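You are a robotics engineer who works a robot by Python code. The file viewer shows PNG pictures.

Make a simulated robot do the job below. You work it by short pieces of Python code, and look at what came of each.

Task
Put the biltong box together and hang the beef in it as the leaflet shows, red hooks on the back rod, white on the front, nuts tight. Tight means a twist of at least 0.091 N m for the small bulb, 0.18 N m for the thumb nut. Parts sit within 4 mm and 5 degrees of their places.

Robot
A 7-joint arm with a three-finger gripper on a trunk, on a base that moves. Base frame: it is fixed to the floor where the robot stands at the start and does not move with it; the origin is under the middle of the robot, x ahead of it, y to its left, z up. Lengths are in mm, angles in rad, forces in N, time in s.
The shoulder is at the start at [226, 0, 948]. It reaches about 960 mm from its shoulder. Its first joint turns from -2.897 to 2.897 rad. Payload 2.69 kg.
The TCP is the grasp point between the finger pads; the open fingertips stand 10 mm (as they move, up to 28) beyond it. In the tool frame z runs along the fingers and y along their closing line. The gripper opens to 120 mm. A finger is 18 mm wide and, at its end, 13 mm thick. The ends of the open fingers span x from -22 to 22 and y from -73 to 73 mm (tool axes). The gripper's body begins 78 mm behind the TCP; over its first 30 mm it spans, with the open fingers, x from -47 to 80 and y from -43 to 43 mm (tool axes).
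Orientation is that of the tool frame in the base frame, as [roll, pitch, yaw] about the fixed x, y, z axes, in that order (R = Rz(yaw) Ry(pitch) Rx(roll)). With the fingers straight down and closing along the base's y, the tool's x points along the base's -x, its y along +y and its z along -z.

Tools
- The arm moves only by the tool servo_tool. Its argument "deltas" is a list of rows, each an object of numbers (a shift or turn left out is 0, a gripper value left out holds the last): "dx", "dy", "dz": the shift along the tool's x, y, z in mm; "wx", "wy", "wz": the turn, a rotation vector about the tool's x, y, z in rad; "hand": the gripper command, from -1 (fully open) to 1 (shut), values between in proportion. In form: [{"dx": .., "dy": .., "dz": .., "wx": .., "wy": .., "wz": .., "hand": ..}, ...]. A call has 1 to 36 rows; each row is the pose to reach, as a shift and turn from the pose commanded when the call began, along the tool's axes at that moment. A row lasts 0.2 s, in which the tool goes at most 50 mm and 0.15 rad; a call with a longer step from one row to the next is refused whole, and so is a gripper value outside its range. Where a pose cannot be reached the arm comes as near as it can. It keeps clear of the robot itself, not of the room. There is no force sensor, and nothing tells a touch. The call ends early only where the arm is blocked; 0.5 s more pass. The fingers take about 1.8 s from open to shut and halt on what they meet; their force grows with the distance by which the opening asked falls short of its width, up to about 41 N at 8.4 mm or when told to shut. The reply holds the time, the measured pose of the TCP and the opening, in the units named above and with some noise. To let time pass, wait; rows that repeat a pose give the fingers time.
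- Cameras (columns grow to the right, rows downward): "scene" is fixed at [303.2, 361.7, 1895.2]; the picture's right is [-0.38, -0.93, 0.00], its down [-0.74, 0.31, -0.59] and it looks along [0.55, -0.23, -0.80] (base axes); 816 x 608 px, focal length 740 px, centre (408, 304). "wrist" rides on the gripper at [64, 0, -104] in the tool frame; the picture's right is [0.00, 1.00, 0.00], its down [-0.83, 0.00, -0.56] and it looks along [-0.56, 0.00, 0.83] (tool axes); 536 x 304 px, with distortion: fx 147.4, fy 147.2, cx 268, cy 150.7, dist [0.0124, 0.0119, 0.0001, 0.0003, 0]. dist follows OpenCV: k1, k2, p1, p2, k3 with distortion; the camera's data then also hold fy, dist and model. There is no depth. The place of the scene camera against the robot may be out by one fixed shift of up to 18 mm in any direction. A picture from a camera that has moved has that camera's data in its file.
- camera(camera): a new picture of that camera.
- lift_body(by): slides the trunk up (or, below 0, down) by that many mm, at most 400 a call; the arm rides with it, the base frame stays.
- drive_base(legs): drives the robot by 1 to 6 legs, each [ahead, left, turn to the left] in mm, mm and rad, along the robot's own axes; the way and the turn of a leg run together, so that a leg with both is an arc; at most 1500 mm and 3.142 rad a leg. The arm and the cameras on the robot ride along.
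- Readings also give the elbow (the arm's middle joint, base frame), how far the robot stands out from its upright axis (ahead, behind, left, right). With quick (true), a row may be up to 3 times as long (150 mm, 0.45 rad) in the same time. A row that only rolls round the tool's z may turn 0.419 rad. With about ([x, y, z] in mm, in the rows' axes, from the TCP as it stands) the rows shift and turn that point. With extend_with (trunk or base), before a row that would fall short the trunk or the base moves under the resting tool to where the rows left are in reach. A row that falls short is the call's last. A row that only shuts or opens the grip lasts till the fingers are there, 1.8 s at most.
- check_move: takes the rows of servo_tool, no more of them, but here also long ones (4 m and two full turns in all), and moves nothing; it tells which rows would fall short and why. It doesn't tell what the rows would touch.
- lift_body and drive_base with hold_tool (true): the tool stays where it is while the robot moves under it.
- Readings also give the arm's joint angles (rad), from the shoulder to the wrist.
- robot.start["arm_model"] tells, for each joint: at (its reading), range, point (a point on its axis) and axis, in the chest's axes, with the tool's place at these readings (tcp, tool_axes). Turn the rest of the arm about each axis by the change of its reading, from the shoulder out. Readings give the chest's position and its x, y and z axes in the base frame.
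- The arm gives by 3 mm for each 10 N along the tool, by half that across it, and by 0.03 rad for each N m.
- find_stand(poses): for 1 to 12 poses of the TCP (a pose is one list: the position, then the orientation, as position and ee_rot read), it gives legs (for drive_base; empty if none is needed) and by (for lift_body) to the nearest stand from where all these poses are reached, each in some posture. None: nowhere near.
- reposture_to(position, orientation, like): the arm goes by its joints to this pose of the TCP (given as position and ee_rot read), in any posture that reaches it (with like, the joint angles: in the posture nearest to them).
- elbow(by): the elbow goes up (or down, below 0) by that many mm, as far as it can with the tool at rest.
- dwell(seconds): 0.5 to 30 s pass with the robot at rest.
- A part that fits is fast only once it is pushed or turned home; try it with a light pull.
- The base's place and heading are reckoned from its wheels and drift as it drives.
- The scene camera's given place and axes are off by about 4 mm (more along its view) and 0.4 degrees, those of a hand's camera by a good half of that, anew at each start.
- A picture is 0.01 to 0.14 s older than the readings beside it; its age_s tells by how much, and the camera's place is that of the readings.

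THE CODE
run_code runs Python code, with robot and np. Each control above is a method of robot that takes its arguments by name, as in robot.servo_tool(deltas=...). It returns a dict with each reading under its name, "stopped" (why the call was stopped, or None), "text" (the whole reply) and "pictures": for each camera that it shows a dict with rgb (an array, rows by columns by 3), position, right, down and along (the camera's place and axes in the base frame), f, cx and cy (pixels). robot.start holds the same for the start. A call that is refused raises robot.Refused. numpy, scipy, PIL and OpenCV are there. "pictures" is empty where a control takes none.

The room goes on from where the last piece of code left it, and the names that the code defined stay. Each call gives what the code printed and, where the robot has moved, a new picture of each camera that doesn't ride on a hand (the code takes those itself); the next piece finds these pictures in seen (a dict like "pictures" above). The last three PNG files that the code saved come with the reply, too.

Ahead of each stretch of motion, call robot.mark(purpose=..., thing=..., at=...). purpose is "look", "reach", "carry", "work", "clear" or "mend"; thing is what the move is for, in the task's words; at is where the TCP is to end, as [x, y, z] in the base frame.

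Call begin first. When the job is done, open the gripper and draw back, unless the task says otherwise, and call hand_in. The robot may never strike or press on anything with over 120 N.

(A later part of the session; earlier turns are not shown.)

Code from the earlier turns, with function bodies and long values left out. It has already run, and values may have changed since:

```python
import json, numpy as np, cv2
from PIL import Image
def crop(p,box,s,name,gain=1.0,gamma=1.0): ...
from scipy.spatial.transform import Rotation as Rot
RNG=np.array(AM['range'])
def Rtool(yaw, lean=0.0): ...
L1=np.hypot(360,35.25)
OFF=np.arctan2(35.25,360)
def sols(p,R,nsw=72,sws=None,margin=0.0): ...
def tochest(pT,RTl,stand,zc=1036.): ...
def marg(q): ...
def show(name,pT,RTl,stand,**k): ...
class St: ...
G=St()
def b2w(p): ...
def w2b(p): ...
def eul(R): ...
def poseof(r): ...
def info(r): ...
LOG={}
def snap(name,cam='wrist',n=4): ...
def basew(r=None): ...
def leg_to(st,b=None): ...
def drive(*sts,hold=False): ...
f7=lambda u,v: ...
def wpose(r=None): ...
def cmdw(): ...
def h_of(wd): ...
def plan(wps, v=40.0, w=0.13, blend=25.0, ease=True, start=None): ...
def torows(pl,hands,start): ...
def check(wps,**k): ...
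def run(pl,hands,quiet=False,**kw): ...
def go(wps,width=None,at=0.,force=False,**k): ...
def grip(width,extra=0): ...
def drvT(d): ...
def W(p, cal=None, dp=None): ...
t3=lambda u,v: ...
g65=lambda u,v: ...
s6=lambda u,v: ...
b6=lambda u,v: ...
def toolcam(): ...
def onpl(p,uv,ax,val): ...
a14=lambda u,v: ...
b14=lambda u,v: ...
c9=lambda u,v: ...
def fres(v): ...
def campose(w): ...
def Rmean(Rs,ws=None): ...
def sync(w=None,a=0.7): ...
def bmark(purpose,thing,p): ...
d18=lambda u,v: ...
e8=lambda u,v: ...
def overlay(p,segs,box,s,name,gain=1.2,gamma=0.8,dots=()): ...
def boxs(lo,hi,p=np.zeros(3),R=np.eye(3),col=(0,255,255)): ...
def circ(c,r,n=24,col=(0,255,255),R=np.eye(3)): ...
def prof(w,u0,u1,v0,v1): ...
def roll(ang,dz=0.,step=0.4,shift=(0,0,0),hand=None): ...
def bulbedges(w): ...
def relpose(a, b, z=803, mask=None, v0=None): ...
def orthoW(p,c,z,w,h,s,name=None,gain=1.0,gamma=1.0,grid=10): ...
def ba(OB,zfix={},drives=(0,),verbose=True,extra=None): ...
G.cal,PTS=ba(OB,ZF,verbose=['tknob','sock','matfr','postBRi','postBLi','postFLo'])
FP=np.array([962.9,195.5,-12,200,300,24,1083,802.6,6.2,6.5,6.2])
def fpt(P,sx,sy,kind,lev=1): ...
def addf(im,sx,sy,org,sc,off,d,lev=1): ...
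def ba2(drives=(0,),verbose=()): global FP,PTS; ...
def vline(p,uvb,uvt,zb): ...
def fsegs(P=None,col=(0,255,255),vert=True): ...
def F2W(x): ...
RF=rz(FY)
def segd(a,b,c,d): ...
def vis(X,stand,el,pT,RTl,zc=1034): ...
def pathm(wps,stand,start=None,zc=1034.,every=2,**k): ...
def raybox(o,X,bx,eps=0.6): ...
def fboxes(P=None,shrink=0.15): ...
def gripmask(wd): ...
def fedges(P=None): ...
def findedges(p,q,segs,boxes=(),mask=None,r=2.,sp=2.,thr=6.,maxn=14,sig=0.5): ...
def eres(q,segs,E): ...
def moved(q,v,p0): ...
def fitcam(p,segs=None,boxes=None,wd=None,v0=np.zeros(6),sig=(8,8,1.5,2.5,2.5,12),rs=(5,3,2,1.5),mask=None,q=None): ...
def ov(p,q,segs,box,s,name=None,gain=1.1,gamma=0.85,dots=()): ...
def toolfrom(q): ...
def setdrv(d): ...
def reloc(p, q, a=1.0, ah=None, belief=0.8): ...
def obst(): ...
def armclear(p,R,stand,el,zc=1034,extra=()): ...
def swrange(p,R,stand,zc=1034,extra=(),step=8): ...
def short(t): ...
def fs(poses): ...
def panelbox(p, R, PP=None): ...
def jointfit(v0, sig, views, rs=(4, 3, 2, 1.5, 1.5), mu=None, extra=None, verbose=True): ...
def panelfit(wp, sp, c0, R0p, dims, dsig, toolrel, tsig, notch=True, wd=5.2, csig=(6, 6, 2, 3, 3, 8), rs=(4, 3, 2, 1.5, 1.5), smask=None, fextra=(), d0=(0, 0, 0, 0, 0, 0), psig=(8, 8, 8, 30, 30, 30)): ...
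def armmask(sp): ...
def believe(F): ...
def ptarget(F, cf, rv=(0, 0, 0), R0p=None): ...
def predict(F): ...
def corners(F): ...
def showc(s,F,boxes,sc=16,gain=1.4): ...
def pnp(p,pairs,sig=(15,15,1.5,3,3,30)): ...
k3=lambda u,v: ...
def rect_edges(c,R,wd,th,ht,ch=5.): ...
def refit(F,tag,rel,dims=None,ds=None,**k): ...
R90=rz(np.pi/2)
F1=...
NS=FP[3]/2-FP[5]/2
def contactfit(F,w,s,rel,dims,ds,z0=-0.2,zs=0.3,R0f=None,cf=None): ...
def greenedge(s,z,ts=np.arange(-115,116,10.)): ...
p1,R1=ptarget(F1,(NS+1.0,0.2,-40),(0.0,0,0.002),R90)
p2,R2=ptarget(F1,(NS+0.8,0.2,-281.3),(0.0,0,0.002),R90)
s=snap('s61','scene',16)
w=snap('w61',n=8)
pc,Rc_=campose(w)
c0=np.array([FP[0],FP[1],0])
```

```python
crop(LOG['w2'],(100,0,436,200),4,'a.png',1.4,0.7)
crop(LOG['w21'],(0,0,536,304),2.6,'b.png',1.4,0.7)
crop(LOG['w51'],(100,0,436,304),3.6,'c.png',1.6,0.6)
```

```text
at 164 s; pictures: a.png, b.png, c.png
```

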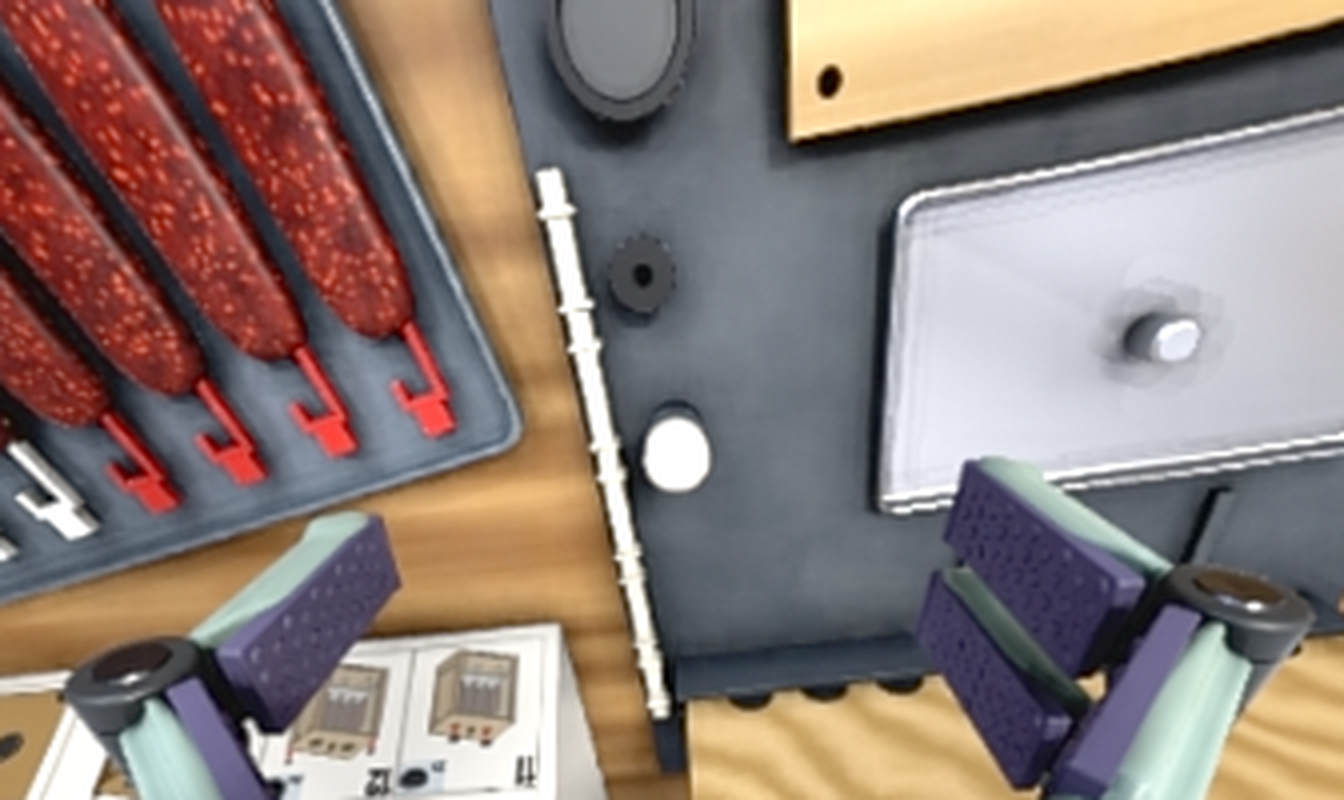

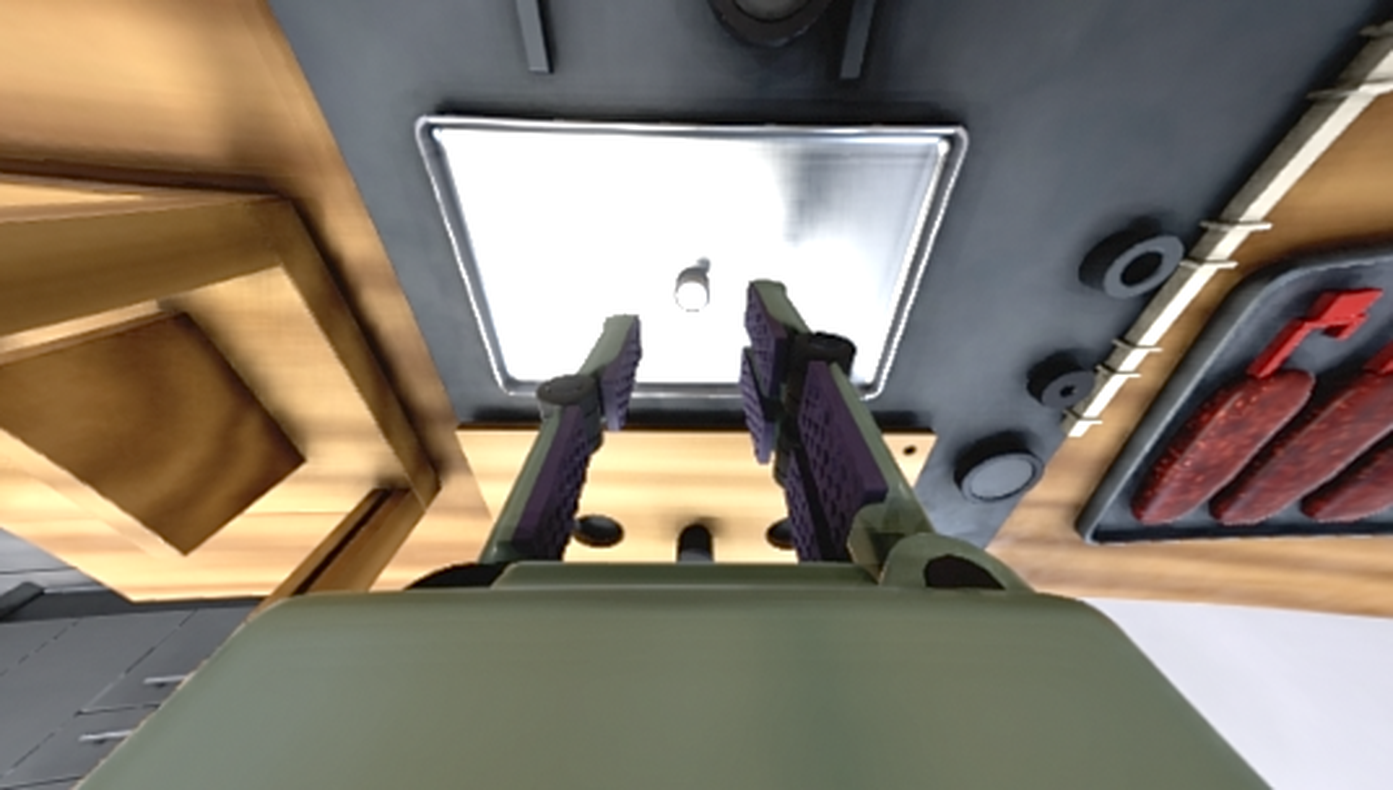

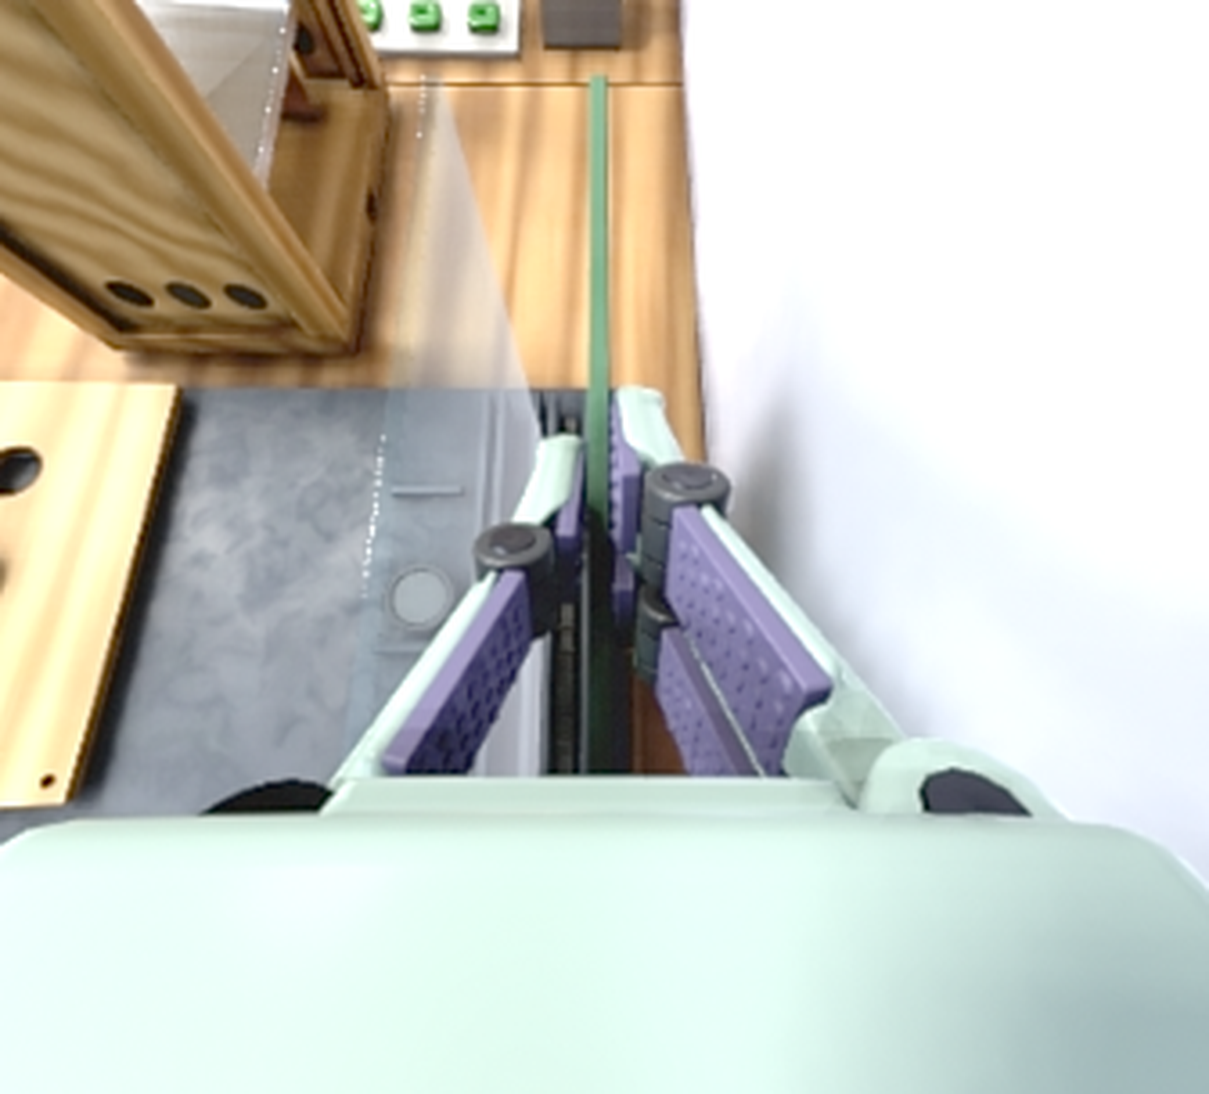

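```python
ims=[orthoW(LOG[k],(1068,-389),800,70,310,4,gain=1.0,gamma=1.0,grid=10) for k in ('w2','w3','w4','w21','w22')]
Image.fromarray(np.hstack(ims)).save('a.png')
ims=[orthoW(LOG[k],(1245,-150),800,380,110,3.6,gain=2.0,gamma=0.6,grid=20) for k in ('w49','w50','w48')]
Image.fromarray(np.vstack(ims)).save('b.png')
print(L1,OFF,RNG)
```

```text
361.7216644051058 0.09760552358427949 [[-2.862  2.862]
 [-1.152  2.164]
 [-2.566  2.566]
 [ 0.035  2.566]
 [-2.862  2.862]
 [-2.007  2.007]
 [-3.002  3.002]]
at 164 s; pictures: a.png, b.png
```

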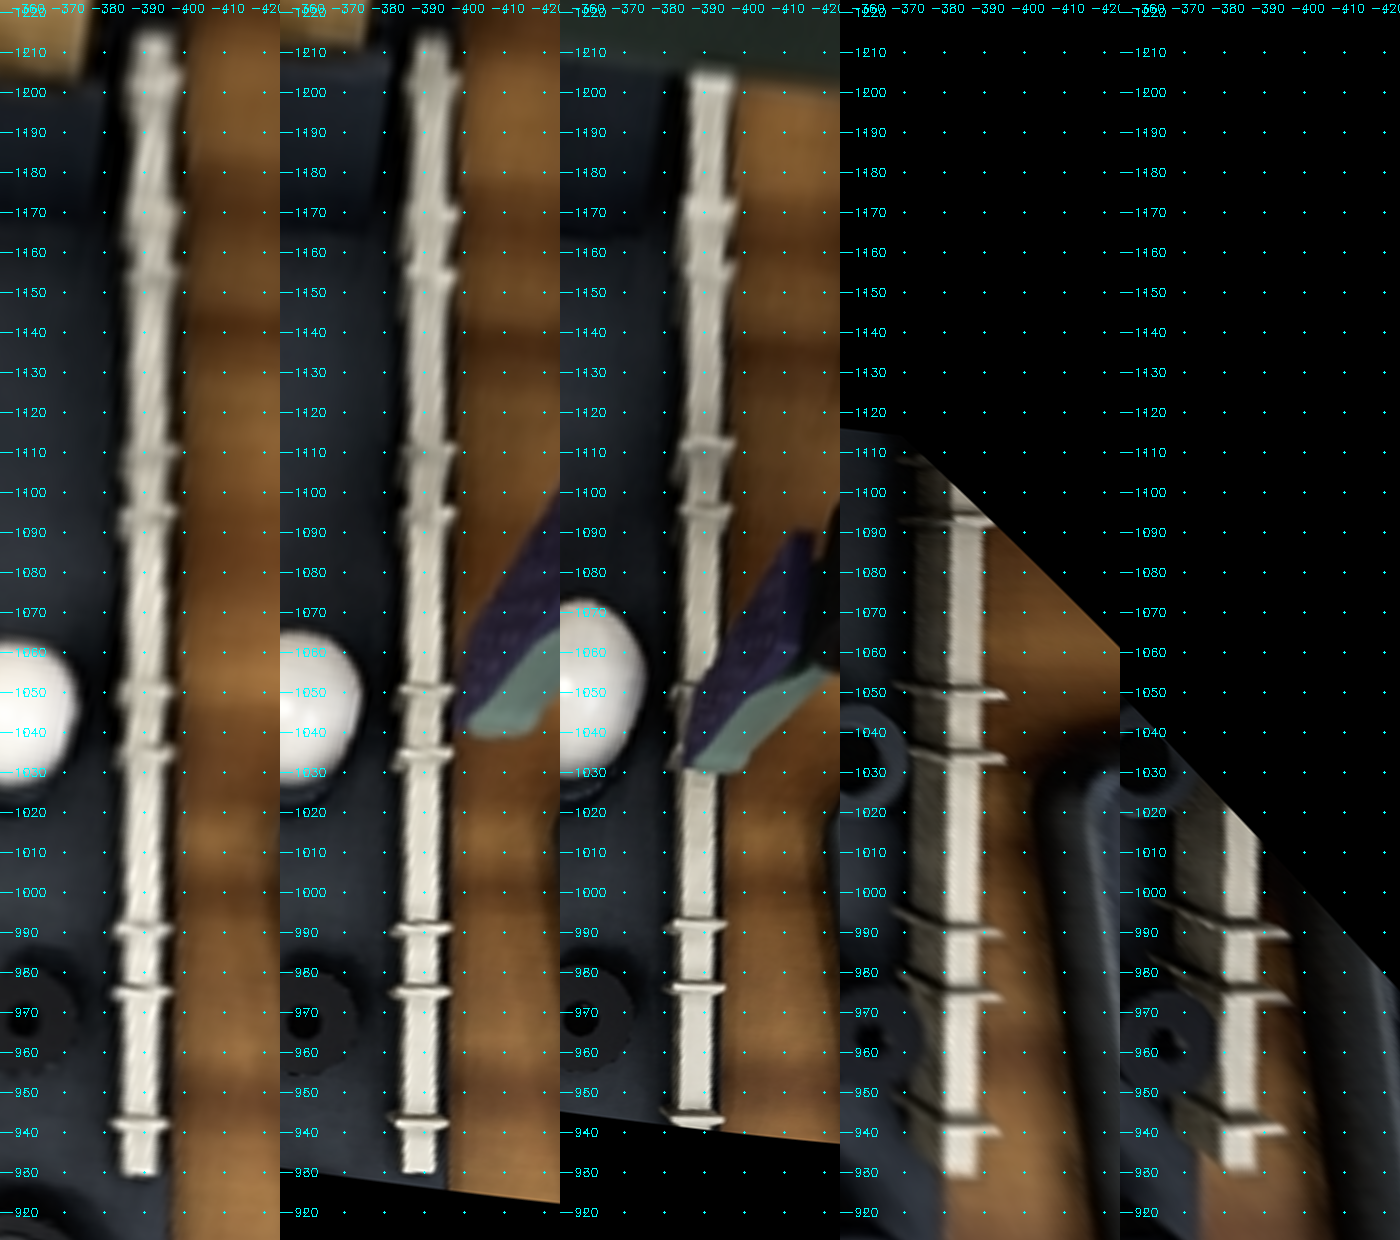

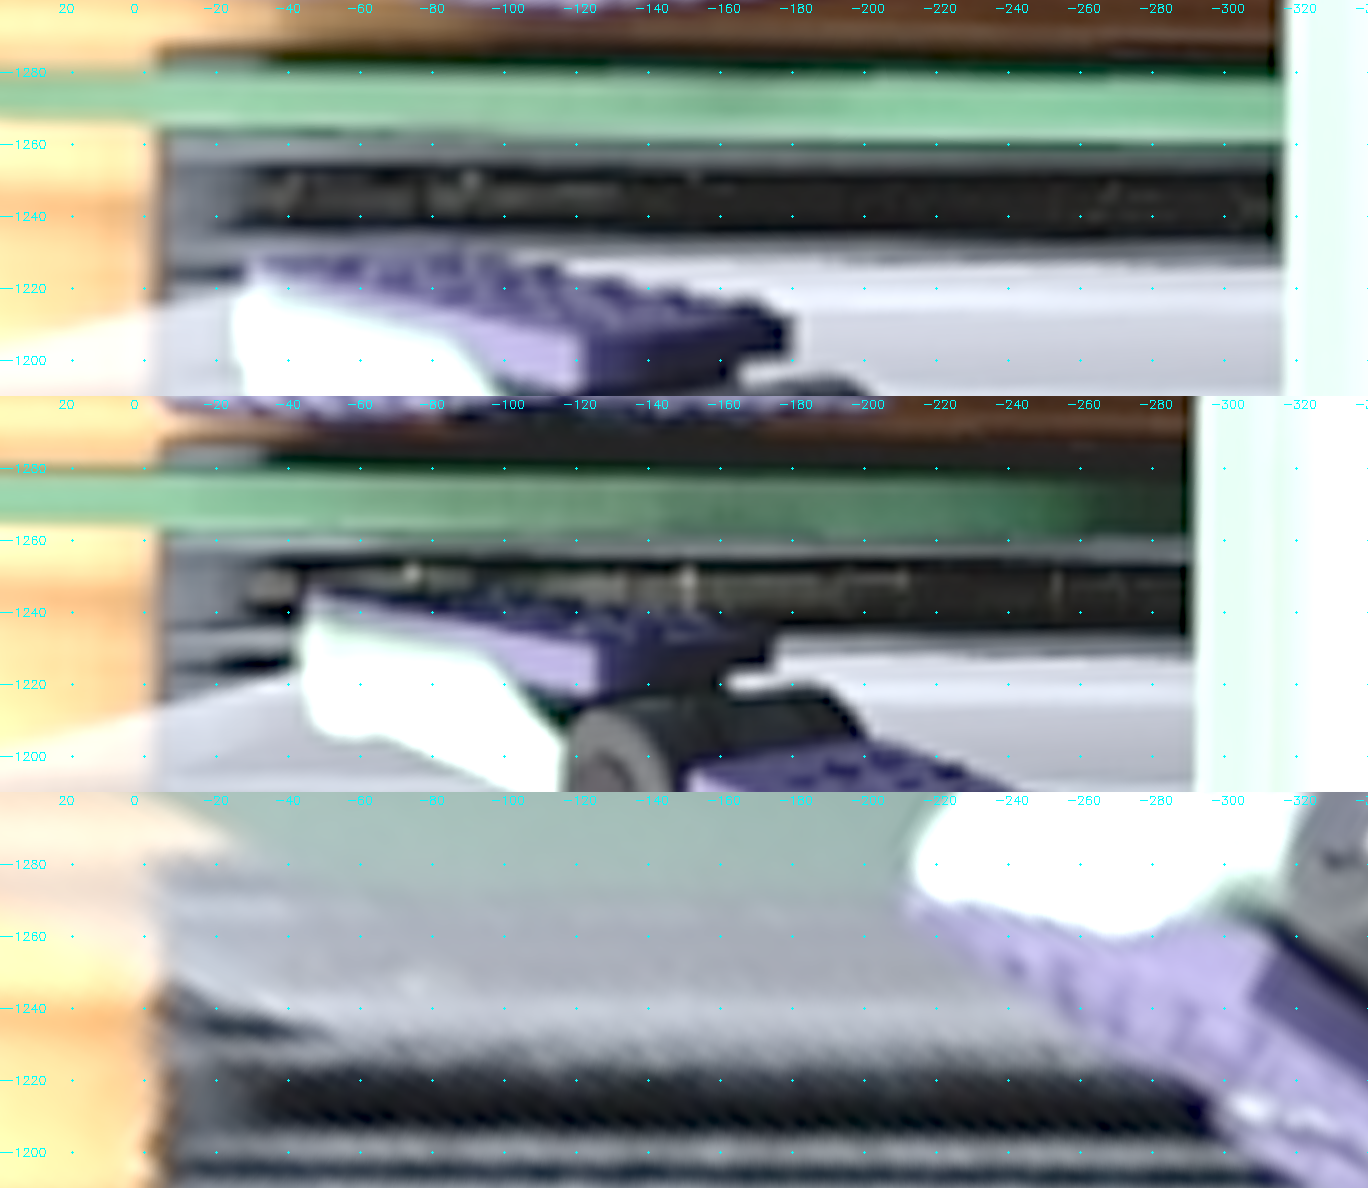

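```python
def sdbox(X,c,R,lo,hi):
    L=(np.atleast_2d(X)-c)@R; lo=np.array(lo,float); hi=np.array(hi,float); d=np.maximum(lo-L,L-hi)
    return np.linalg.norm(np.maximum(d,0),axis=1)+np.minimum(d.max(1),0)
I3=np.eye(3); Z3=np.zeros(3)
OBS={'frame':(c0,RF,(-100,-150,786),(100,150,1085)),'stud1':(c0,RF,(84,-140,1085),(90,-134,1108)),'stud2':(c0,RF,(-90,134,1085),(-84,140,1108)),
     'pane':(Z3,I3,(1217,-328,788),(1226,-66,1067)),'wall':(Z3,I3,(1342,-2000,0),(1500,2000,3000)),'leaf':(Z3,I3,(1140,-900,786),(1295,-442,1045))}
def armc(p,R,stand,el,zc,skip=()):
    n,t,h=stand; sh=np.array([n+226.5*np.cos(h),t+226.5*np.sin(h),zc]); wr=np.array(p)-235.4*R[:,2]; s=np.linspace(0,1,25)[:,None]
    parts={'up':(sh+s*(el-sh),48),'fore':(el+s*(wr-el),45),'el':(el[None],68),'wr':(wr[None],58),'neck':(wr+s*(np.array(p)-130*R[:,2]-wr),45)}
    o={}
    for k,b in OBS.items():
        if k in skip: continue
        o[k]=min((sdbox(X,*b).min()-r,nm) for nm,(X,r) in parts.items())
    return o
def swr2(p,R,stand,zc,step=15,skip=()):
    pc,Rc_,c,Rb=tochest(p,R,stand,zc)
    for s,q,el in sols(pc,Rc_,sws=np.radians(np.arange(-60,151,step))):
        if q[5]>0:
            e=c+Rb@el; o=armc(p,R,stand,e,zc,skip); print('  sw%4d'%round(np.degrees(s)),e.round(),'m%.2f'%marg(np.r_[q[:6],0]),q.round(2),' '.join('%s:%d%s'%(k,v[0],v[1]) for k,v in o.items() if v[0]<45))
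st=basew(); print(st)
def tipcorner(n,t,z,lean,op=40.):
    # TCP for the thumb's tip: lowest corner at t,z ; thumb centre plane at n
    R=Rtool(np.pi/2,lean); x=9 if lean<0 else -9 if lean>0 else 0
    return np.array([n,t,z])-R@np.array([x,-(op/2+7),28]),R
for t,l in ((-48,-20),(-48,-12),(20,-8),(60,0),(60,8)):
    p,R=tipcorner(1248,t,799,np.radians(l)); print(t,l,p.round(1)); swr2(p,R,st,1016,15)
```

```text
[ 398.63  -232.701    0.018]
-48 -20 [1275.   -46.9  828.4]
  sw -60 [ 920.  -27. 1077.] m0.38 [-0.67  1.79  2.05  0.69  0.71  1.48 -1.45] frame:0fore stud1:15fore pane:35neck wall:9wr
  sw -45 [ 924.  -41. 1095.] m0.25 [-0.62  1.86  2.31  0.69  0.45  1.44 -1.37] frame:8fore stud1:21fore pane:35neck wall:9wr
  sw  45 [ 971. -156. 1095.] m0.25 [-0.11  1.86 -2.31  0.69 -1.08  1.59 -0.92] pane:8fore wall:9wr
  sw  60 [ 977. -169. 1077.] m0.34 [-0.06  1.79 -2.05  0.69 -1.33  1.67 -0.89] pane:4fore wall:9wr
  sw  75 [ 981. -177. 1056.] m0.25 [-0.03  1.7  -1.8   0.69 -1.57  1.76 -0.87] pane:2fore wall:9wr
  sw  90 [ 983. -179. 1033.] m0.16 [-0.02  1.62 -1.55  0.69 -1.82  1.84 -0.89] pane:1fore wall:9wr
  sw 105 [ 983. -176. 1010.] m0.08 [-0.03  1.53 -1.31  0.69 -2.08  1.93 -0.92] pane:2fore wall:9wr
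  sw 120 [ 981. -168.  989.] m0.01 [-0.07  1.45 -1.06  0.69 -2.35  2.   -0.98] pane:4fore wall:9wr
-48 -12 [1275.   -51.   828.3]
  sw -60 [ 916.  -27. 1092.] m0.34 [-0.68  1.83  2.04  0.81  0.85  1.43 -1.56] frame:4el stud1:26fore pane:14fore wall:9wr
  sw -45 [ 920.  -44. 1114.] m0.25 [-0.62  1.91  2.3   0.81  0.6   1.36 -1.48] frame:25fore stud1:36fore pane:12fore wall:9wr
  sw  45 [ 971. -190. 1114.] m0.25 [-0.02  1.91 -2.3   0.81 -0.98  1.47 -0.92] pane:-19fore wall:9wr
  sw  60 [ 978. -206. 1092.] m0.34 [ 0.04  1.83 -2.04  0.81 -1.22  1.56 -0.87] pane:-24fore wall:9wr
  sw  75 [ 983. -216. 1066.] m0.34 [ 0.08  1.73 -1.79  0.81 -1.46  1.66 -0.85] pane:-26fore wall:9wr
  sw  90 [ 986. -219. 1037.] m0.24 [ 0.09  1.63 -1.55  0.81 -1.7   1.77 -0.85] pane:-27fore wall:9wr
  sw 105 [ 986. -215. 1009.] m0.14 [ 0.07  1.53 -1.31  0.81 -1.95  1.87 -0.88] pane:-27fore wall:9wr
  sw 120 [ 984. -204.  983.] m0.05 [ 0.03  1.43 -1.06  0.81 -2.21  1.96 -0.93] pane:-25fore wall:9wr
20 -8 [1275.   15.  828.]
  sw -60 [ 922.  -31. 1076.] m0.38 [-0.65  1.78  2.06  0.61  0.91  1.5  -1.42] frame:-2fore stud1:11fore wall:9wr
  sw -45 [ 926.  -43. 1092.] m0.25 [-0.61  1.85  2.32  0.61  0.66  1.44 -1.37] frame:4fore stud1:17fore wall:9wr
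  sw  45 [ 968. -141. 1092.] m0.25 [-0.16  1.85 -2.32  0.61 -0.91  1.5  -0.94] pane:21fore wall:9wr
  sw  60 [ 973. -151. 1076.] m0.38 [-0.11  1.78 -2.06  0.61 -1.16  1.57 -0.9 ] pane:18fore wall:9wr
  sw  75 [ 977. -158. 1058.] m0.36 [-0.08  1.71 -1.8   0.61 -1.41  1.64 -0.88] pane:16fore wall:9wr
  sw  90 [ 979. -160. 1039.] m0.29 [-0.08  1.63 -1.55  0.61 -1.66  1.72 -0.87] pane:15fore wall:9wr
  sw 105 [ 980. -157. 1019.] m0.21 [-0.09  1.55 -1.3   0.61 -1.91  1.8  -0.89] pane:15fore wall:9wr
  sw 120 [ 978. -149. 1001.] m0.14 [-0.12  1.48 -1.05  0.61 -2.17  1.87 -0.93] pane:18fore wall:9wr
  sw 135 [ 974. -138.  985.] m0.08 [-0.17  1.42 -0.8   0.61 -2.44  1.93 -0.98] pane:21fore wall:9wr
  sw 150 [ 969. -123.  974.] m0.04 [-0.23  1.37 -0.53  0.61 -2.71  1.97 -1.05] pane:26fore wall:9wr
60 0 [1275.   60.  827.]
  sw -60 [ 926.  -36. 1070.] m0.40 [-0.64  1.77  2.06  0.54  1.05  1.5  -1.39] frame:-4fore stud1:11fore wall:9wr
  sw -45 [ 930.  -45. 1083.] m0.24 [-0.6   1.83  2.32  0.54  0.79  1.44 -1.34] frame:1fore stud1:15fore wall:9wr
  sw  45 [ 965. -126. 1083.] m0.24 [-0.2   1.83 -2.32  0.54 -0.79  1.44 -0.96] pane:33fore wall:9wr
  sw  60 [ 970. -134. 1070.] m0.40 [-0.16  1.77 -2.06  0.54 -1.05  1.5  -0.92] pane:30fore wall:9wr
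  sw  75 [ 974. -140. 1055.] m0.44 [-0.14  1.7  -1.81  0.54 -1.3   1.56 -0.89] pane:28fore wall:9wr
  sw  90 [ 975. -141. 1039.] m0.37 [-0.13  1.63 -1.55  0.54 -1.55  1.63 -0.88] pane:27fore wall:9wr
  sw 105 [ 975. -139. 1023.] m0.30 [-0.14  1.56 -1.3   0.54 -1.81  1.7  -0.89] pane:27fore wall:9wr
  sw 120 [ 974. -133. 1008.] m0.24 [-0.16  1.5  -1.05  0.54 -2.06  1.77 -0.91] pane:29fore wall:9wr
  sw 135 [ 971. -123.  995.] m0.18 [-0.21  1.44 -0.79  0.54 -2.32  1.83 -0.96] pane:33fore wall:9wr
  sw 150 [ 966. -111.  985.] m0.14 [-0.26  1.4  -0.53  0.54 -2.59  1.87 -1.01] frame:44fore pane:37fore wall:9wr
60 8 [1275.   65.  828.]
  sw -60 [ 919.  -29. 1082.] m0.36 [-0.67  1.8   2.05  0.69  1.19  1.45 -1.5 ] frame:1fore stud1:14fore pane:42fore wall:9wr
  sw -45 [ 923.  -42. 1101.] m0.26 [-0.62  1.87  2.31  0.69  0.94  1.38 -1.46] frame:10fore stud1:22fore pane:39fore wall:9wr
  sw  45 [ 969. -157. 1101.] m0.26 [-0.11  1.87 -2.31  0.69 -0.68  1.31 -0.97] pane:8fore wall:9wr
  sw  60 [ 976. -170. 1082.] m0.36 [-0.06  1.8  -2.05  0.69 -0.94  1.38 -0.91] pane:4fore wall:9wr
  sw  75 [ 980. -178. 1061.] m0.45 [-0.03  1.72 -1.8   0.69 -1.2   1.45 -0.87] pane:1fore wall:9wr
  sw  90 [ 983. -180. 1039.] m0.47 [-0.02  1.63 -1.55  0.69 -1.44  1.54 -0.84] pane:0fore wall:9wr
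  sw 105 [ 983. -176. 1016.] m0.38 [-0.03  1.54 -1.3   0.69 -1.69  1.63 -0.84] pane:1fore wall:9wr
  sw 120 [ 981. -168.  995.] m0.30 [-0.07  1.46 -1.05  0.69 -1.94  1.71 -0.87] pane:3fore wall:9wr
  sw 135 [ 977. -154.  976.] m0.22 [-0.12  1.39 -0.8   0.69 -2.19  1.79 -0.91] pane:7fore wall:9wr
  sw 150 [ 971. -137.  963.] m0.15 [-0.19  1.34 -0.54  0.69 -2.46  1.85 -0.97] pane:12fore wall:9wr
at 164 s; pictures: none, as the robot has not moved
```

```python
def boxpts(lo,hi,st=12.):
    ax=[np.linspace(l,h,max(2,int(np.ceil((h-l)/st))+1)) for l,h in zip(lo,hi)]
    P=np.stack(np.meshgrid(*ax,indexing='ij'),-1).reshape(-1,3); m=np.zeros(len(P),bool)
    for i in range(3): m|=np.isclose(P[:,i],lo[i])|np.isclose(P[:,i],hi[i])
    return P[m]
def handpts(op):
    h=op/2
    o={'thumb':boxpts((-9,-h-15,-10),(9,-h,28),6),'fing':boxpts((-21.5,h,-10),(21.5,h+15,28),6),
       'kn':np.vstack([boxpts((-11,-max(h+21,34),-78),(11,-min(h,12),-10)),boxpts((-23,min(h,12),-78),(23,max(h+21,34),-10))]),
       'body':np.vstack([boxpts((-26,-43,-95),(26,43,-78)),boxpts((-47,-43,-135),(40,43,-92))]),'cam':np.vstack([boxpts((45,-22,-125),(82,22,-92)),boxpts((55,-22,-145),(95,22,-108))])}
    return o
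def handc(p,R,op,skip=(),extra=None,obs=None):
    H=handpts(op); 
    if extra is not None: H['load']=extra
    return {k:min((sdbox(p+P@R.T,*b).min(),nm) for nm,P in H.items()) for k,b in (obs or OBS).items() if k not in skip}
def swof(r=None):
    r=r or G.last; st=basew(); p,R=wpose(r); pc,Rc_,c,Rb=tochest(p,R,st,r['chest position'][2]); e=b2w(r['elbow'])
    S=[(np.linalg.norm(c+Rb@el-e),s) for s,q,el in sols(pc,Rc_,sws=np.radians(np.arange(-60,181,2)),margin=-0.3)]
    return np.degrees(min(S)[1])
def pathclear(wps,op,sw=None,stand=None,zc=None,skip=(),extra=None,lim=40,start=None,**k):
    stand=basew() if stand is None else stand; zc=zc or G.last['chest position'][2]; sw=swof() if sw is None else sw
    for p,R,u in plan(wps,start=start,**k):
        o=handc(p,R,op,skip,extra); s='u%.2f %s '%(u,p.round())+' '.join('%s:%d%s'%(k_,v[0],v[1]) for k_,v in o.items() if v[0]<lim)
        pc,Rc_,c,Rb=tochest(p,R,stand,zc); S=[x for x in sols(pc,Rc_,sws=[np.radians(sw)],margin=-0.4) if x[1][5]>0]
        if S:
            e=c+Rb@S[0][2]; a=armc(p,R,stand,e,zc); s+=' | el%s m%.2f q7=%.1f '%(e.round(),marg(np.r_[S[0][1][:6],0]),S[0][1][6])+' '.join('%s:%d%s'%(k_,v[0],v[1]) for k_,v in a.items() if v[0]<lim)
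        else: s+=' | none'
        print(s)
print(swof())
p,R=cmdw(); Rr1=Rtool(-0.008,0.)
wps=[(p+[0,-22,48],R),((1056,60,1172),Rtool(1.25,0.68)),((1066,-150,1130),Rtool(0.6,0.3)),((1072.7,-375,960),Rr1),((1072.7,-390,868),Rr1)]
pathclear(wps,24,sw=100); print(check(wps))
```

```text
126.0
u0.18 [1051.  186. 1085.] frame:-24thumb stud1:16body | el[ 969. -315. 1087.] m0.44 q7=-0.1 frame:38neck stud1:20neck
u0.73 [1051.  173. 1111.] frame:0fing stud1:29body | el[ 964. -320. 1102.] m0.40 q7=-0.1 
u1.22 [1052.  144. 1135.] frame:15fing | el[ 955. -335. 1119.] m0.35 q7=-0.1 
u1.55 [1054.  109. 1150.] frame:30fing | el[ 945. -351. 1133.] m0.32 q7=0.0 
u1.88 [1055.   73. 1166.] stud1:30fing | el[ 933. -365. 1147.] m0.28 q7=0.1 
u2.11 [1057.   37. 1167.] stud1:31thumb | el[ 923. -381. 1153.] m0.26 q7=0.2 
u2.27 [1059.    2. 1160.] stud1:38thumb | el[ 913. -398. 1154.] m0.26 q7=0.3 
u2.44 [1060.  -33. 1153.]  | el[ 903. -414. 1154.] m0.26 q7=0.3 
u2.61 [1062.  -68. 1146.]  | el[ 893. -428. 1154.] m0.26 q7=0.4 
u2.78 [1064. -103. 1139.]  | el[ 884. -441. 1154.] m0.24 q7=0.5 
u2.94 [1065. -138. 1132.]  | el[ 874. -452. 1153.] m0.17 q7=0.5 
u3.10 [1067. -171. 1114.]  | el[ 863. -469. 1144.] m0.14 q7=0.5 
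u3.23 [1068. -202. 1091.]  | el[ 850. -487. 1132.] m0.13 q7=0.6 
u3.37 [1068. -233. 1067.]  | el[ 837. -503. 1120.] m0.12 q7=0.6 
u3.50 [1069. -264. 1044.]  | el[ 824. -517. 1108.] m0.12 q7=0.6 
u3.64 [1070. -294. 1021.]  | el[ 812. -528. 1095.] m0.11 q7=0.6 
u3.78 [1071. -325.  998.]  | el[ 800. -538. 1083.] m0.10 q7=0.6 
u3.91 [1072. -356.  975.]  | el[ 790. -546. 1071.] m0.09 q7=0.7 
u4.17 [1073. -377.  944.] leaf:35body | el[ 782. -552. 1055.] m0.10 q7=0.7 
u4.59 [1073. -384.  906.] leaf:31body | el[ 774. -558. 1034.] m0.14 q7=0.6 
u4.90 [1073. -388.  877.] leaf:29body | el[ 769. -561. 1019.] m0.18 q7=0.6 
u5.00 [1073. -390.  868.] leaf:28body | el[ 767. -561. 1014.] m0.19 q7=0.6 
(22, 'every row is in reach')
at 164 s; pictures: scene
```

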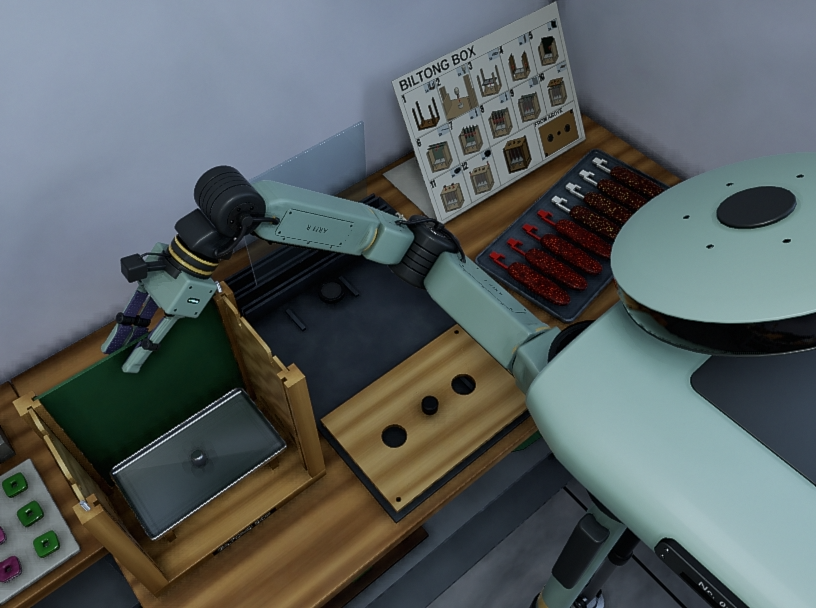

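```python
def lazy(pl,q0,stand,zc0,zc1=None,wq=np.ones(7),sub=4,start=None):
    # follow the rows, always taking the swivel with least joint change
    out=[]; q=np.array(q0,float); zc1=zc0 if zc1 is None else zc1; p0,R0_=start or cmdw(); sw=None
    for i,(p,R,u) in enumerate(pl):
        rv=Rot.from_matrix(R0_.T@R).as_rotvec(); zc=zc0+(zc1-zc0)*(i+1)/len(pl)
        for f in np.arange(1,sub+1)/sub:
            pc,Rc_,c,Rb=tochest(p0+f*(p-p0),R0_@Rot.from_rotvec(f*rv).as_matrix(),stand,zc)
            sws=np.radians(np.arange(-60,181,1.)) if sw is None else sw+np.radians(np.arange(-4,4.01,0.1))
            S=[x for x in sols(pc,Rc_,sws=sws,margin=-0.4) if x[1][5]>0]
            if not S: out.append(None); return out
            sw,q,el=min(S,key=lambda x:((wq*((x[1]-q+np.pi)%(2*np.pi)-np.pi))**2).sum())
        out.append((p,R,u,sw,q,c+Rb@el,zc)); p0,R0_=p,R
    return out
pa,Ra=ptarget(F1,(NS+1.2,0.2,-10),(0.004,0,0.003),R90); pb,Rb_=ptarget(F1,(NS+0.8,0.2,-268),(0.0,0,0.002),R90)
o=lazy(plan([(pb,Rb_)],start=(pa,Ra)),[-0.089,2.014,-0.682,0.922,-1.417,1.679,-0.222],basew(),1028,1016,start=(pa,Ra)); print(np.degrees(o[0][3]),np.degrees(o[-1][3]),o[-1][4],o[-1][5])
def lz(wps,op=None,extra=None,lim=40,q0=None,start=None,zc=None,stand=None,every=1,skip=(),**k):
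    zc=zc or G.last['chest position'][2]; stand=basew() if stand is None else stand
    O=lazy(plan(wps,start=start,**k),G.last['joint angles'] if q0 is None else q0,stand,zc,start=start)
    for x in O[::-1][::every][::-1]:
        if x is None: print('none'); break
        p,R,u,sw,q,e,zc=x; a=armc(p,R,stand,e,zc); s='u%.2f %s sw%d el%s m%.2f q7=%.1f '%(u,p.round(),np.degrees(sw),e.round(),marg(np.r_[q[:6],0]),q[6])+' '.join('%s:%d%s'%(k_,v[0],v[1]) for k_,v in a.items() if v[0]<lim)
        if op is not None: s+=' || '+' '.join('%s:%d%s'%(k_,v[0],v[1]) for k_,v in handc(p,R,op,skip,extra).items() if v[0]<lim)
        print(s)
    return O
O=lz(wps,every=2)
```

```text
128.0 126.90000000000008 [ 0.148  1.448 -0.821  1.67  -1.569  1.454 -0.071] [ 985.631 -249.625  995.763]
u0.73 [1051.  173. 1111.] sw126 el[ 985. -260. 1012.] m0.53 q7=-0.1 
u1.55 [1054.  109. 1150.] sw123 el[ 978. -296. 1057.] m0.40 q7=0.1 
u2.11 [1057.   37. 1167.] sw120 el[ 963. -334. 1089.] m0.25 q7=0.3 
u2.44 [1060.  -33. 1153.] sw118 el[ 946. -375. 1097.] m0.14 q7=0.4 
u2.78 [1064. -103. 1139.] sw115 el[ 925. -412. 1103.] m0.03 q7=0.5 
u3.10 [1067. -171. 1114.] sw114 el[ 902. -447. 1095.] m-0.05 q7=0.6 
u3.37 [1068. -233. 1067.] sw115 el[ 877. -483. 1064.] m-0.08 q7=0.7 
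u3.64 [1070. -294. 1021.] sw115 el[ 849. -512. 1034.] m-0.11 q7=0.7 
u3.91 [1072. -356.  975.] sw115 el[ 822. -532. 1008.] m-0.13 q7=0.7 
u4.59 [1073. -384.  906.] sw115 el[ 798. -542.  967.] m-0.08 q7=0.6 
u5.00 [1073. -390.  868.] sw115 el[ 787. -544.  945.] m-0.03 q7=0.6
at 164 s; pictures: none, as the robot has not moved
```

```python
bmark('reach','rod',(1072.7,-390,818))
wps=[(p+[0,-22,48],R),((1056,60,1172),Rtool(1.25,0.68)),((1066,-150,1120),Rtool(0.6,0.4)),((1072.7,-375,950),Rtool(0.05,0.08)),((1072.7,-390,858),Rr1)]
r=go(wps)
w=snap('w62',n=10); s=snap('s62','scene',12); sync(w)
crop(w,(0,0,536,304),2.6,'a.png',1.2,0.8)
orthoW(w,(1070,-389),800,120,200,6,'b.png',gain=1.1,gamma=0.8,grid=10)
```

```text
t=169.0 stop=None TCP(w)=[1068.1 -389.9  861. ] zax=[ 0.004 -0.004 -1.   ] yaw=-0.019 grip=23.9 q=[ 1.316  1.688 -1.443  1.89  -1.426  1.653  0.627] elbow(w)=[ 755. -566. 1060.] chestz=1016 base=[454.4, -100.5, 0.31]
   meas-cmd [-4.6  0.1  3. ] [-0.004 -0.004 -0.011]
   read-cmd [-4.6  0.1  3. ]  cam-cmd [-6.   0.2  3.3] [-0.003 -0.004 -0.011]
at 169 s; pictures: scene, a.png, b.png
```

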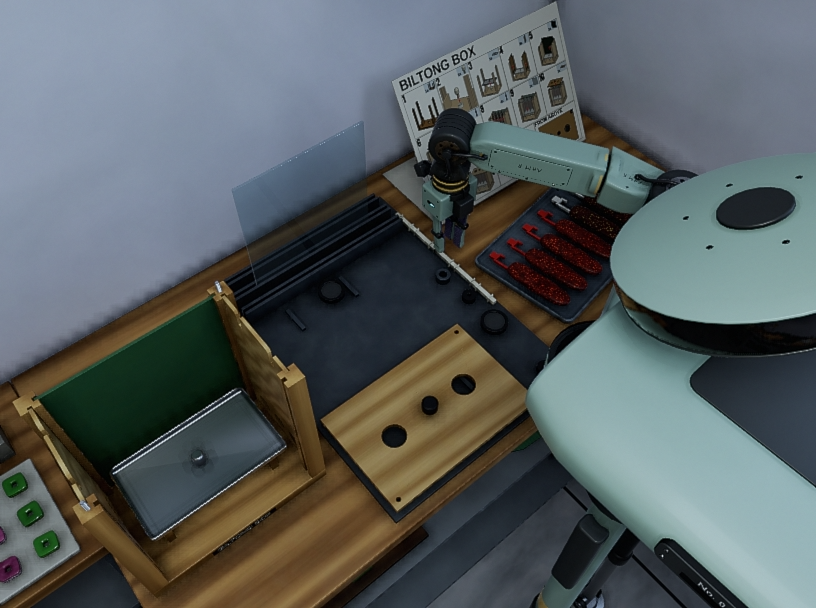

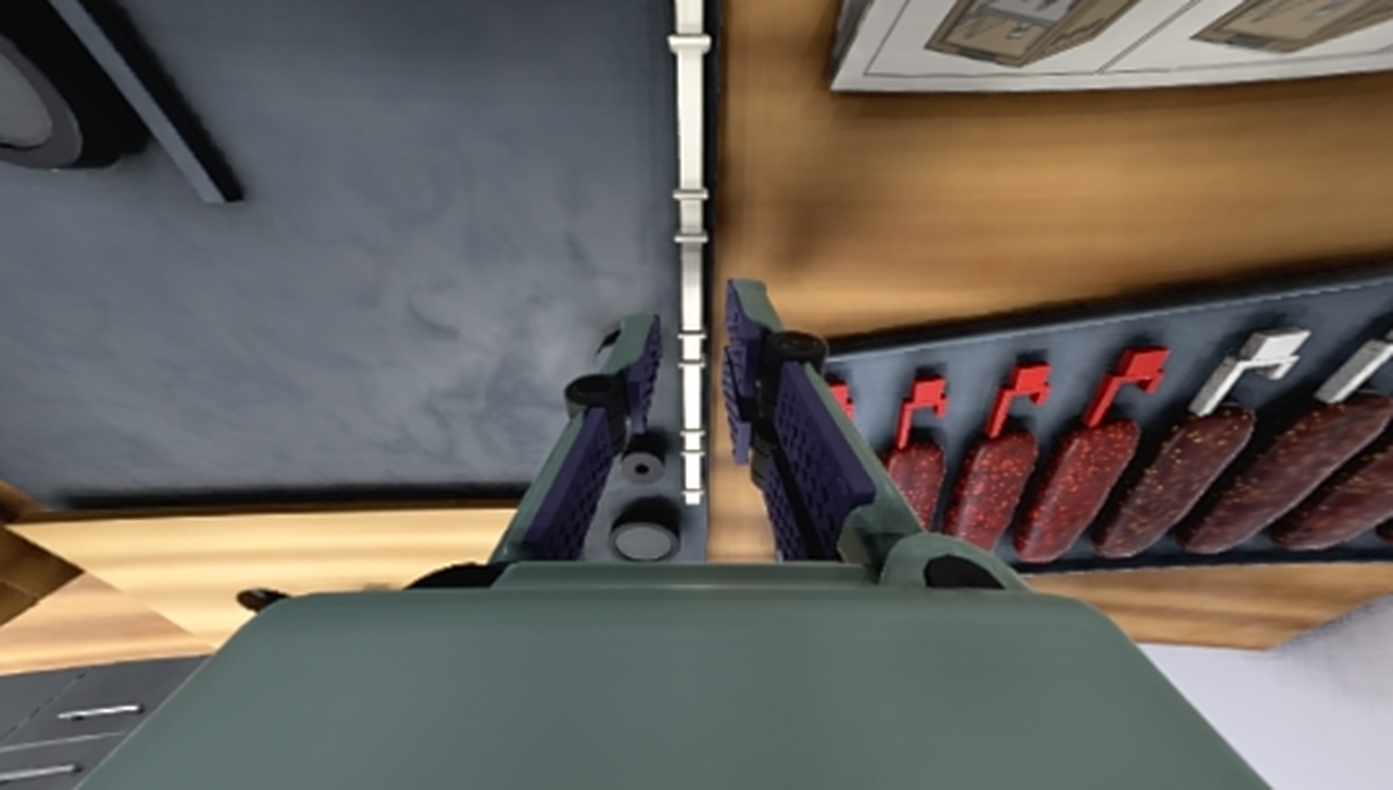

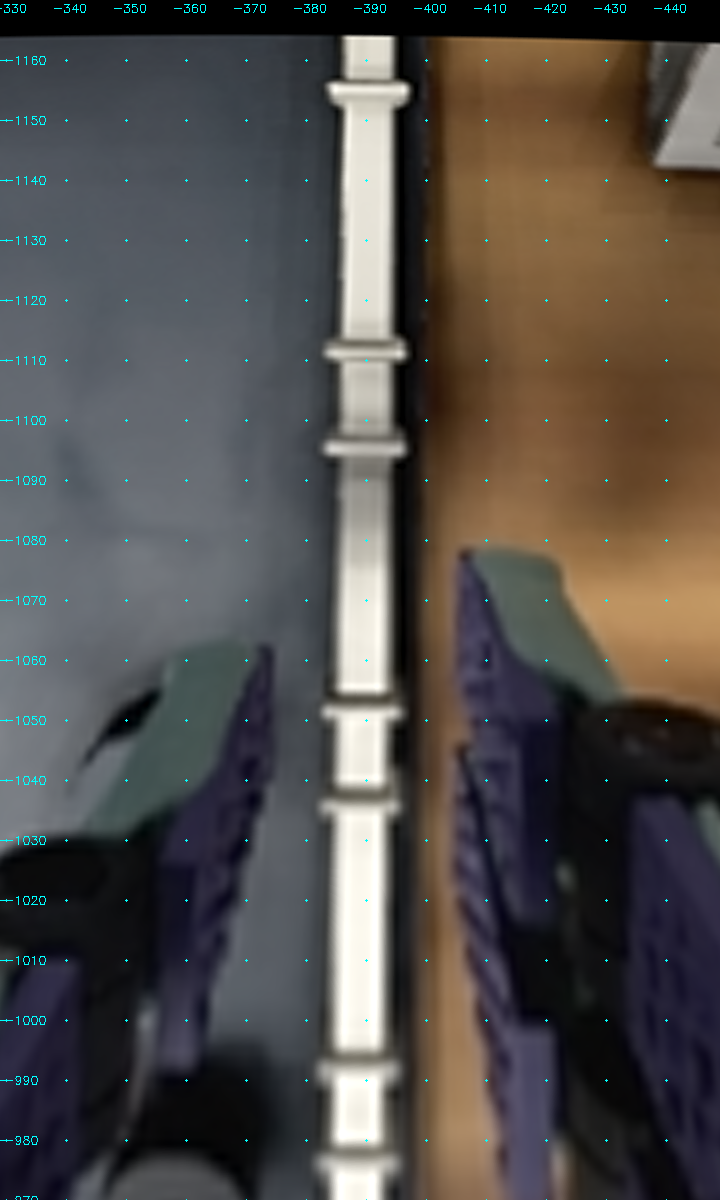

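```python
def believeW(w):
    pt,Rt=toolfrom(W(w)); G.cmd=(w2b(pt),G.Rw.T@Rt); return pt,Rt
print(believeW(w)[0])
Rr1=Rtool(-0.0106,0.)
r=go([((1074.1,-389.7,830),Rr1),((1074.1,-389.7,818.2),Rr1,0.4)],v=20.,blend=8)
w=snap('w63',n=10); print(toolfrom(W(w))[0])
crop(w,(200,40,336,200),7,'a.png',1.2,0.8)
orthoW(w,(1070,-389),801.5,80,150,8,'b.png',gain=1.1,gamma=0.8,grid=10)
```

```text
[1066.671 -389.755  861.324]
t=170.5 stop=None TCP(w)=[1075.8 -391.2  816.3] zax=[-0.003  0.002 -1.   ] yaw=-0.008 grip=23.9 q=[ 1.299  1.634 -1.522  1.874 -1.492  1.6    0.607] elbow(w)=[ 757. -562. 1041.] chestz=1016 base=[454.4, -100.5, 0.31]
   meas-cmd [ 1.7 -1.5 -1.9] [0.002 0.003 0.003]
[1074.52  -391.632  816.924]
at 171 s; pictures: scene, a.png, b.png
```

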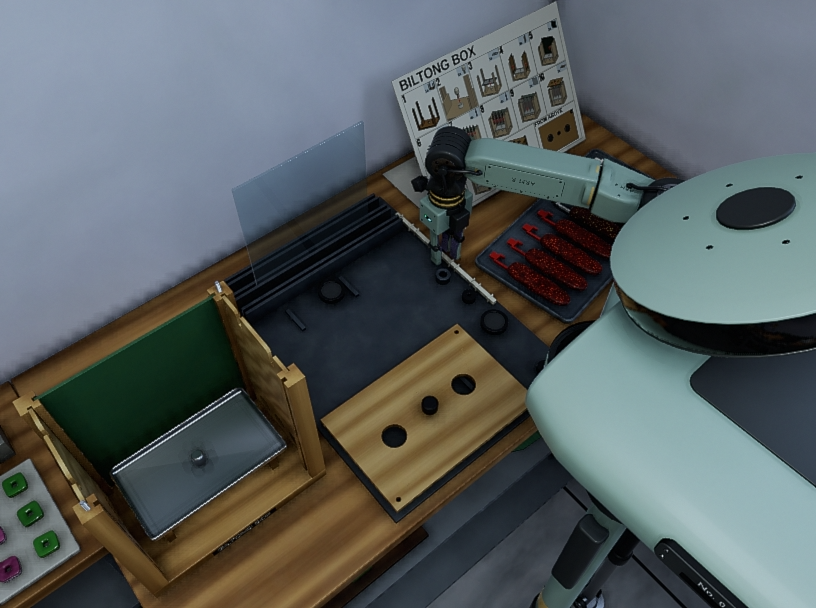

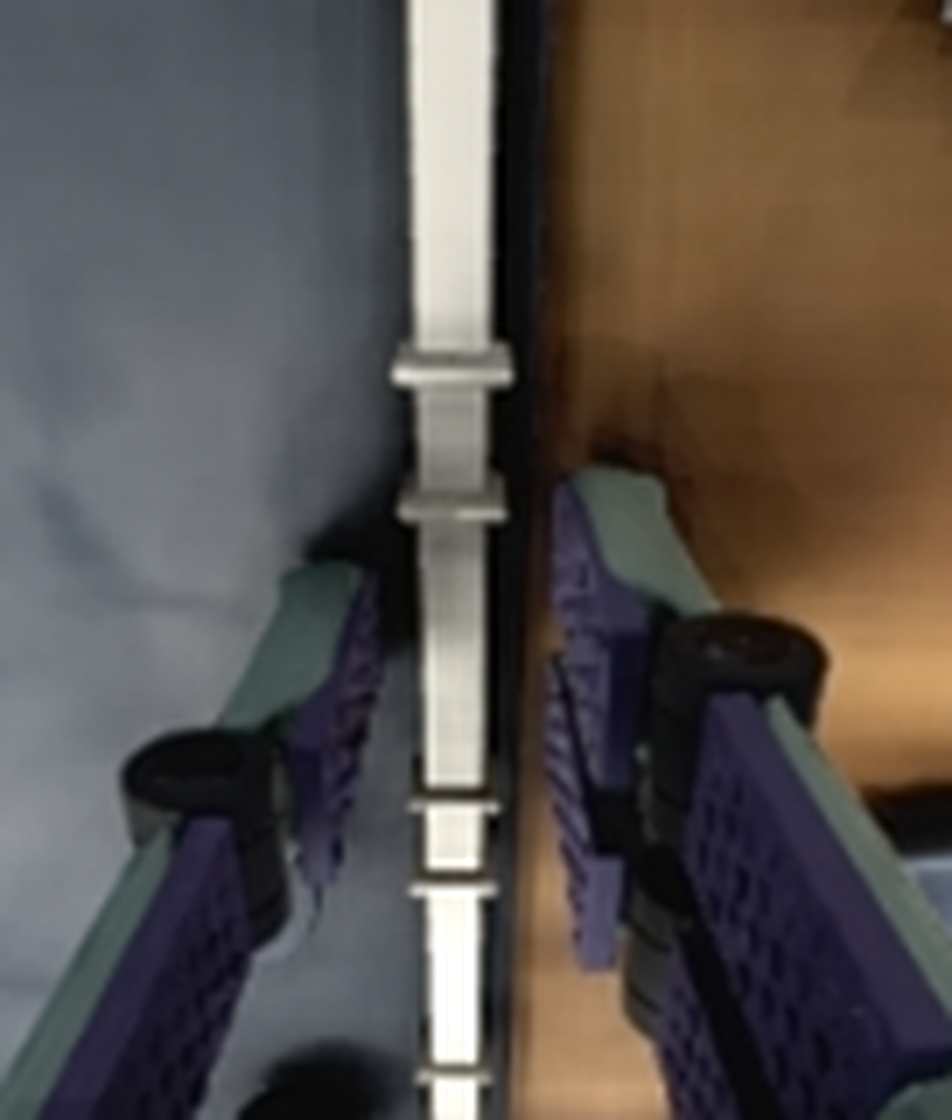

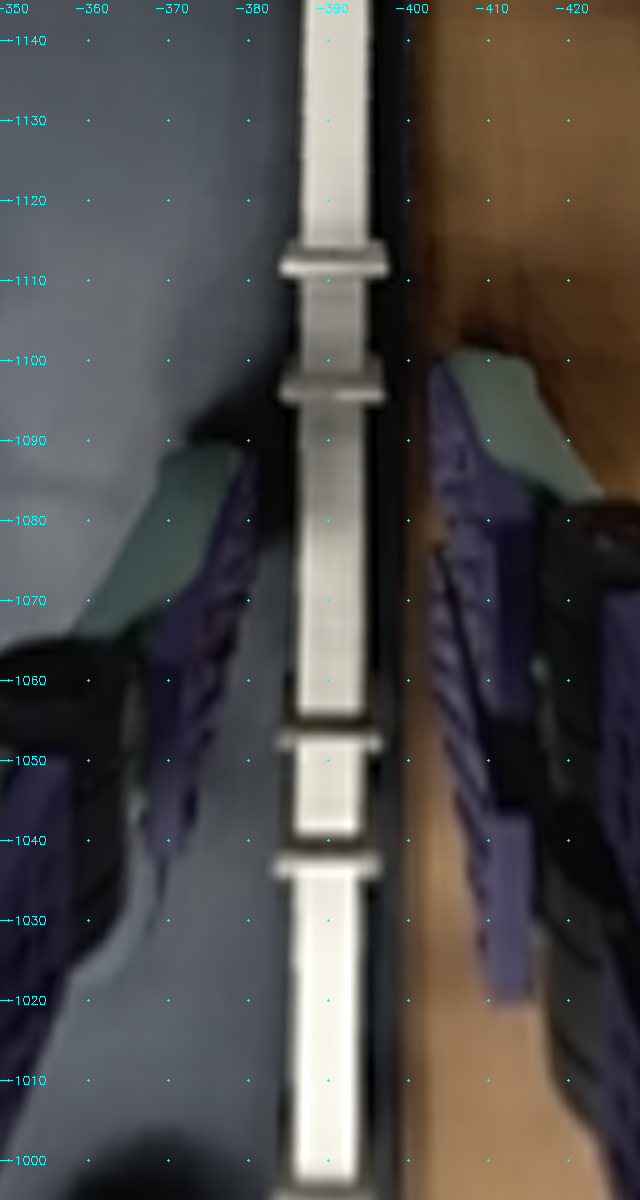

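```python
grip(2)
w=snap('w64',n=10); print(toolfrom(W(w))[0])
crop(w,(200,0,336,220),5,'a.png',1.2,0.8)
orthoW(w,(1040,-389),800,80,240,5,'b.png',gain=1.1,gamma=0.8,grid=10)
```

```text
t=171.5 stop=None TCP(w)=[1075.8 -391.2  816.2] zax=[-0.003  0.002 -1.   ] yaw=-0.008 grip=10.4 q=[ 1.299  1.634 -1.522  1.874 -1.494  1.6    0.607] elbow(w)=[ 757. -562. 1041.] chestz=1016 base=[454.5, -100.5, 0.31]
[1074.6   -391.743  816.816]
at 172 s; pictures: scene, a.png, b.png
```

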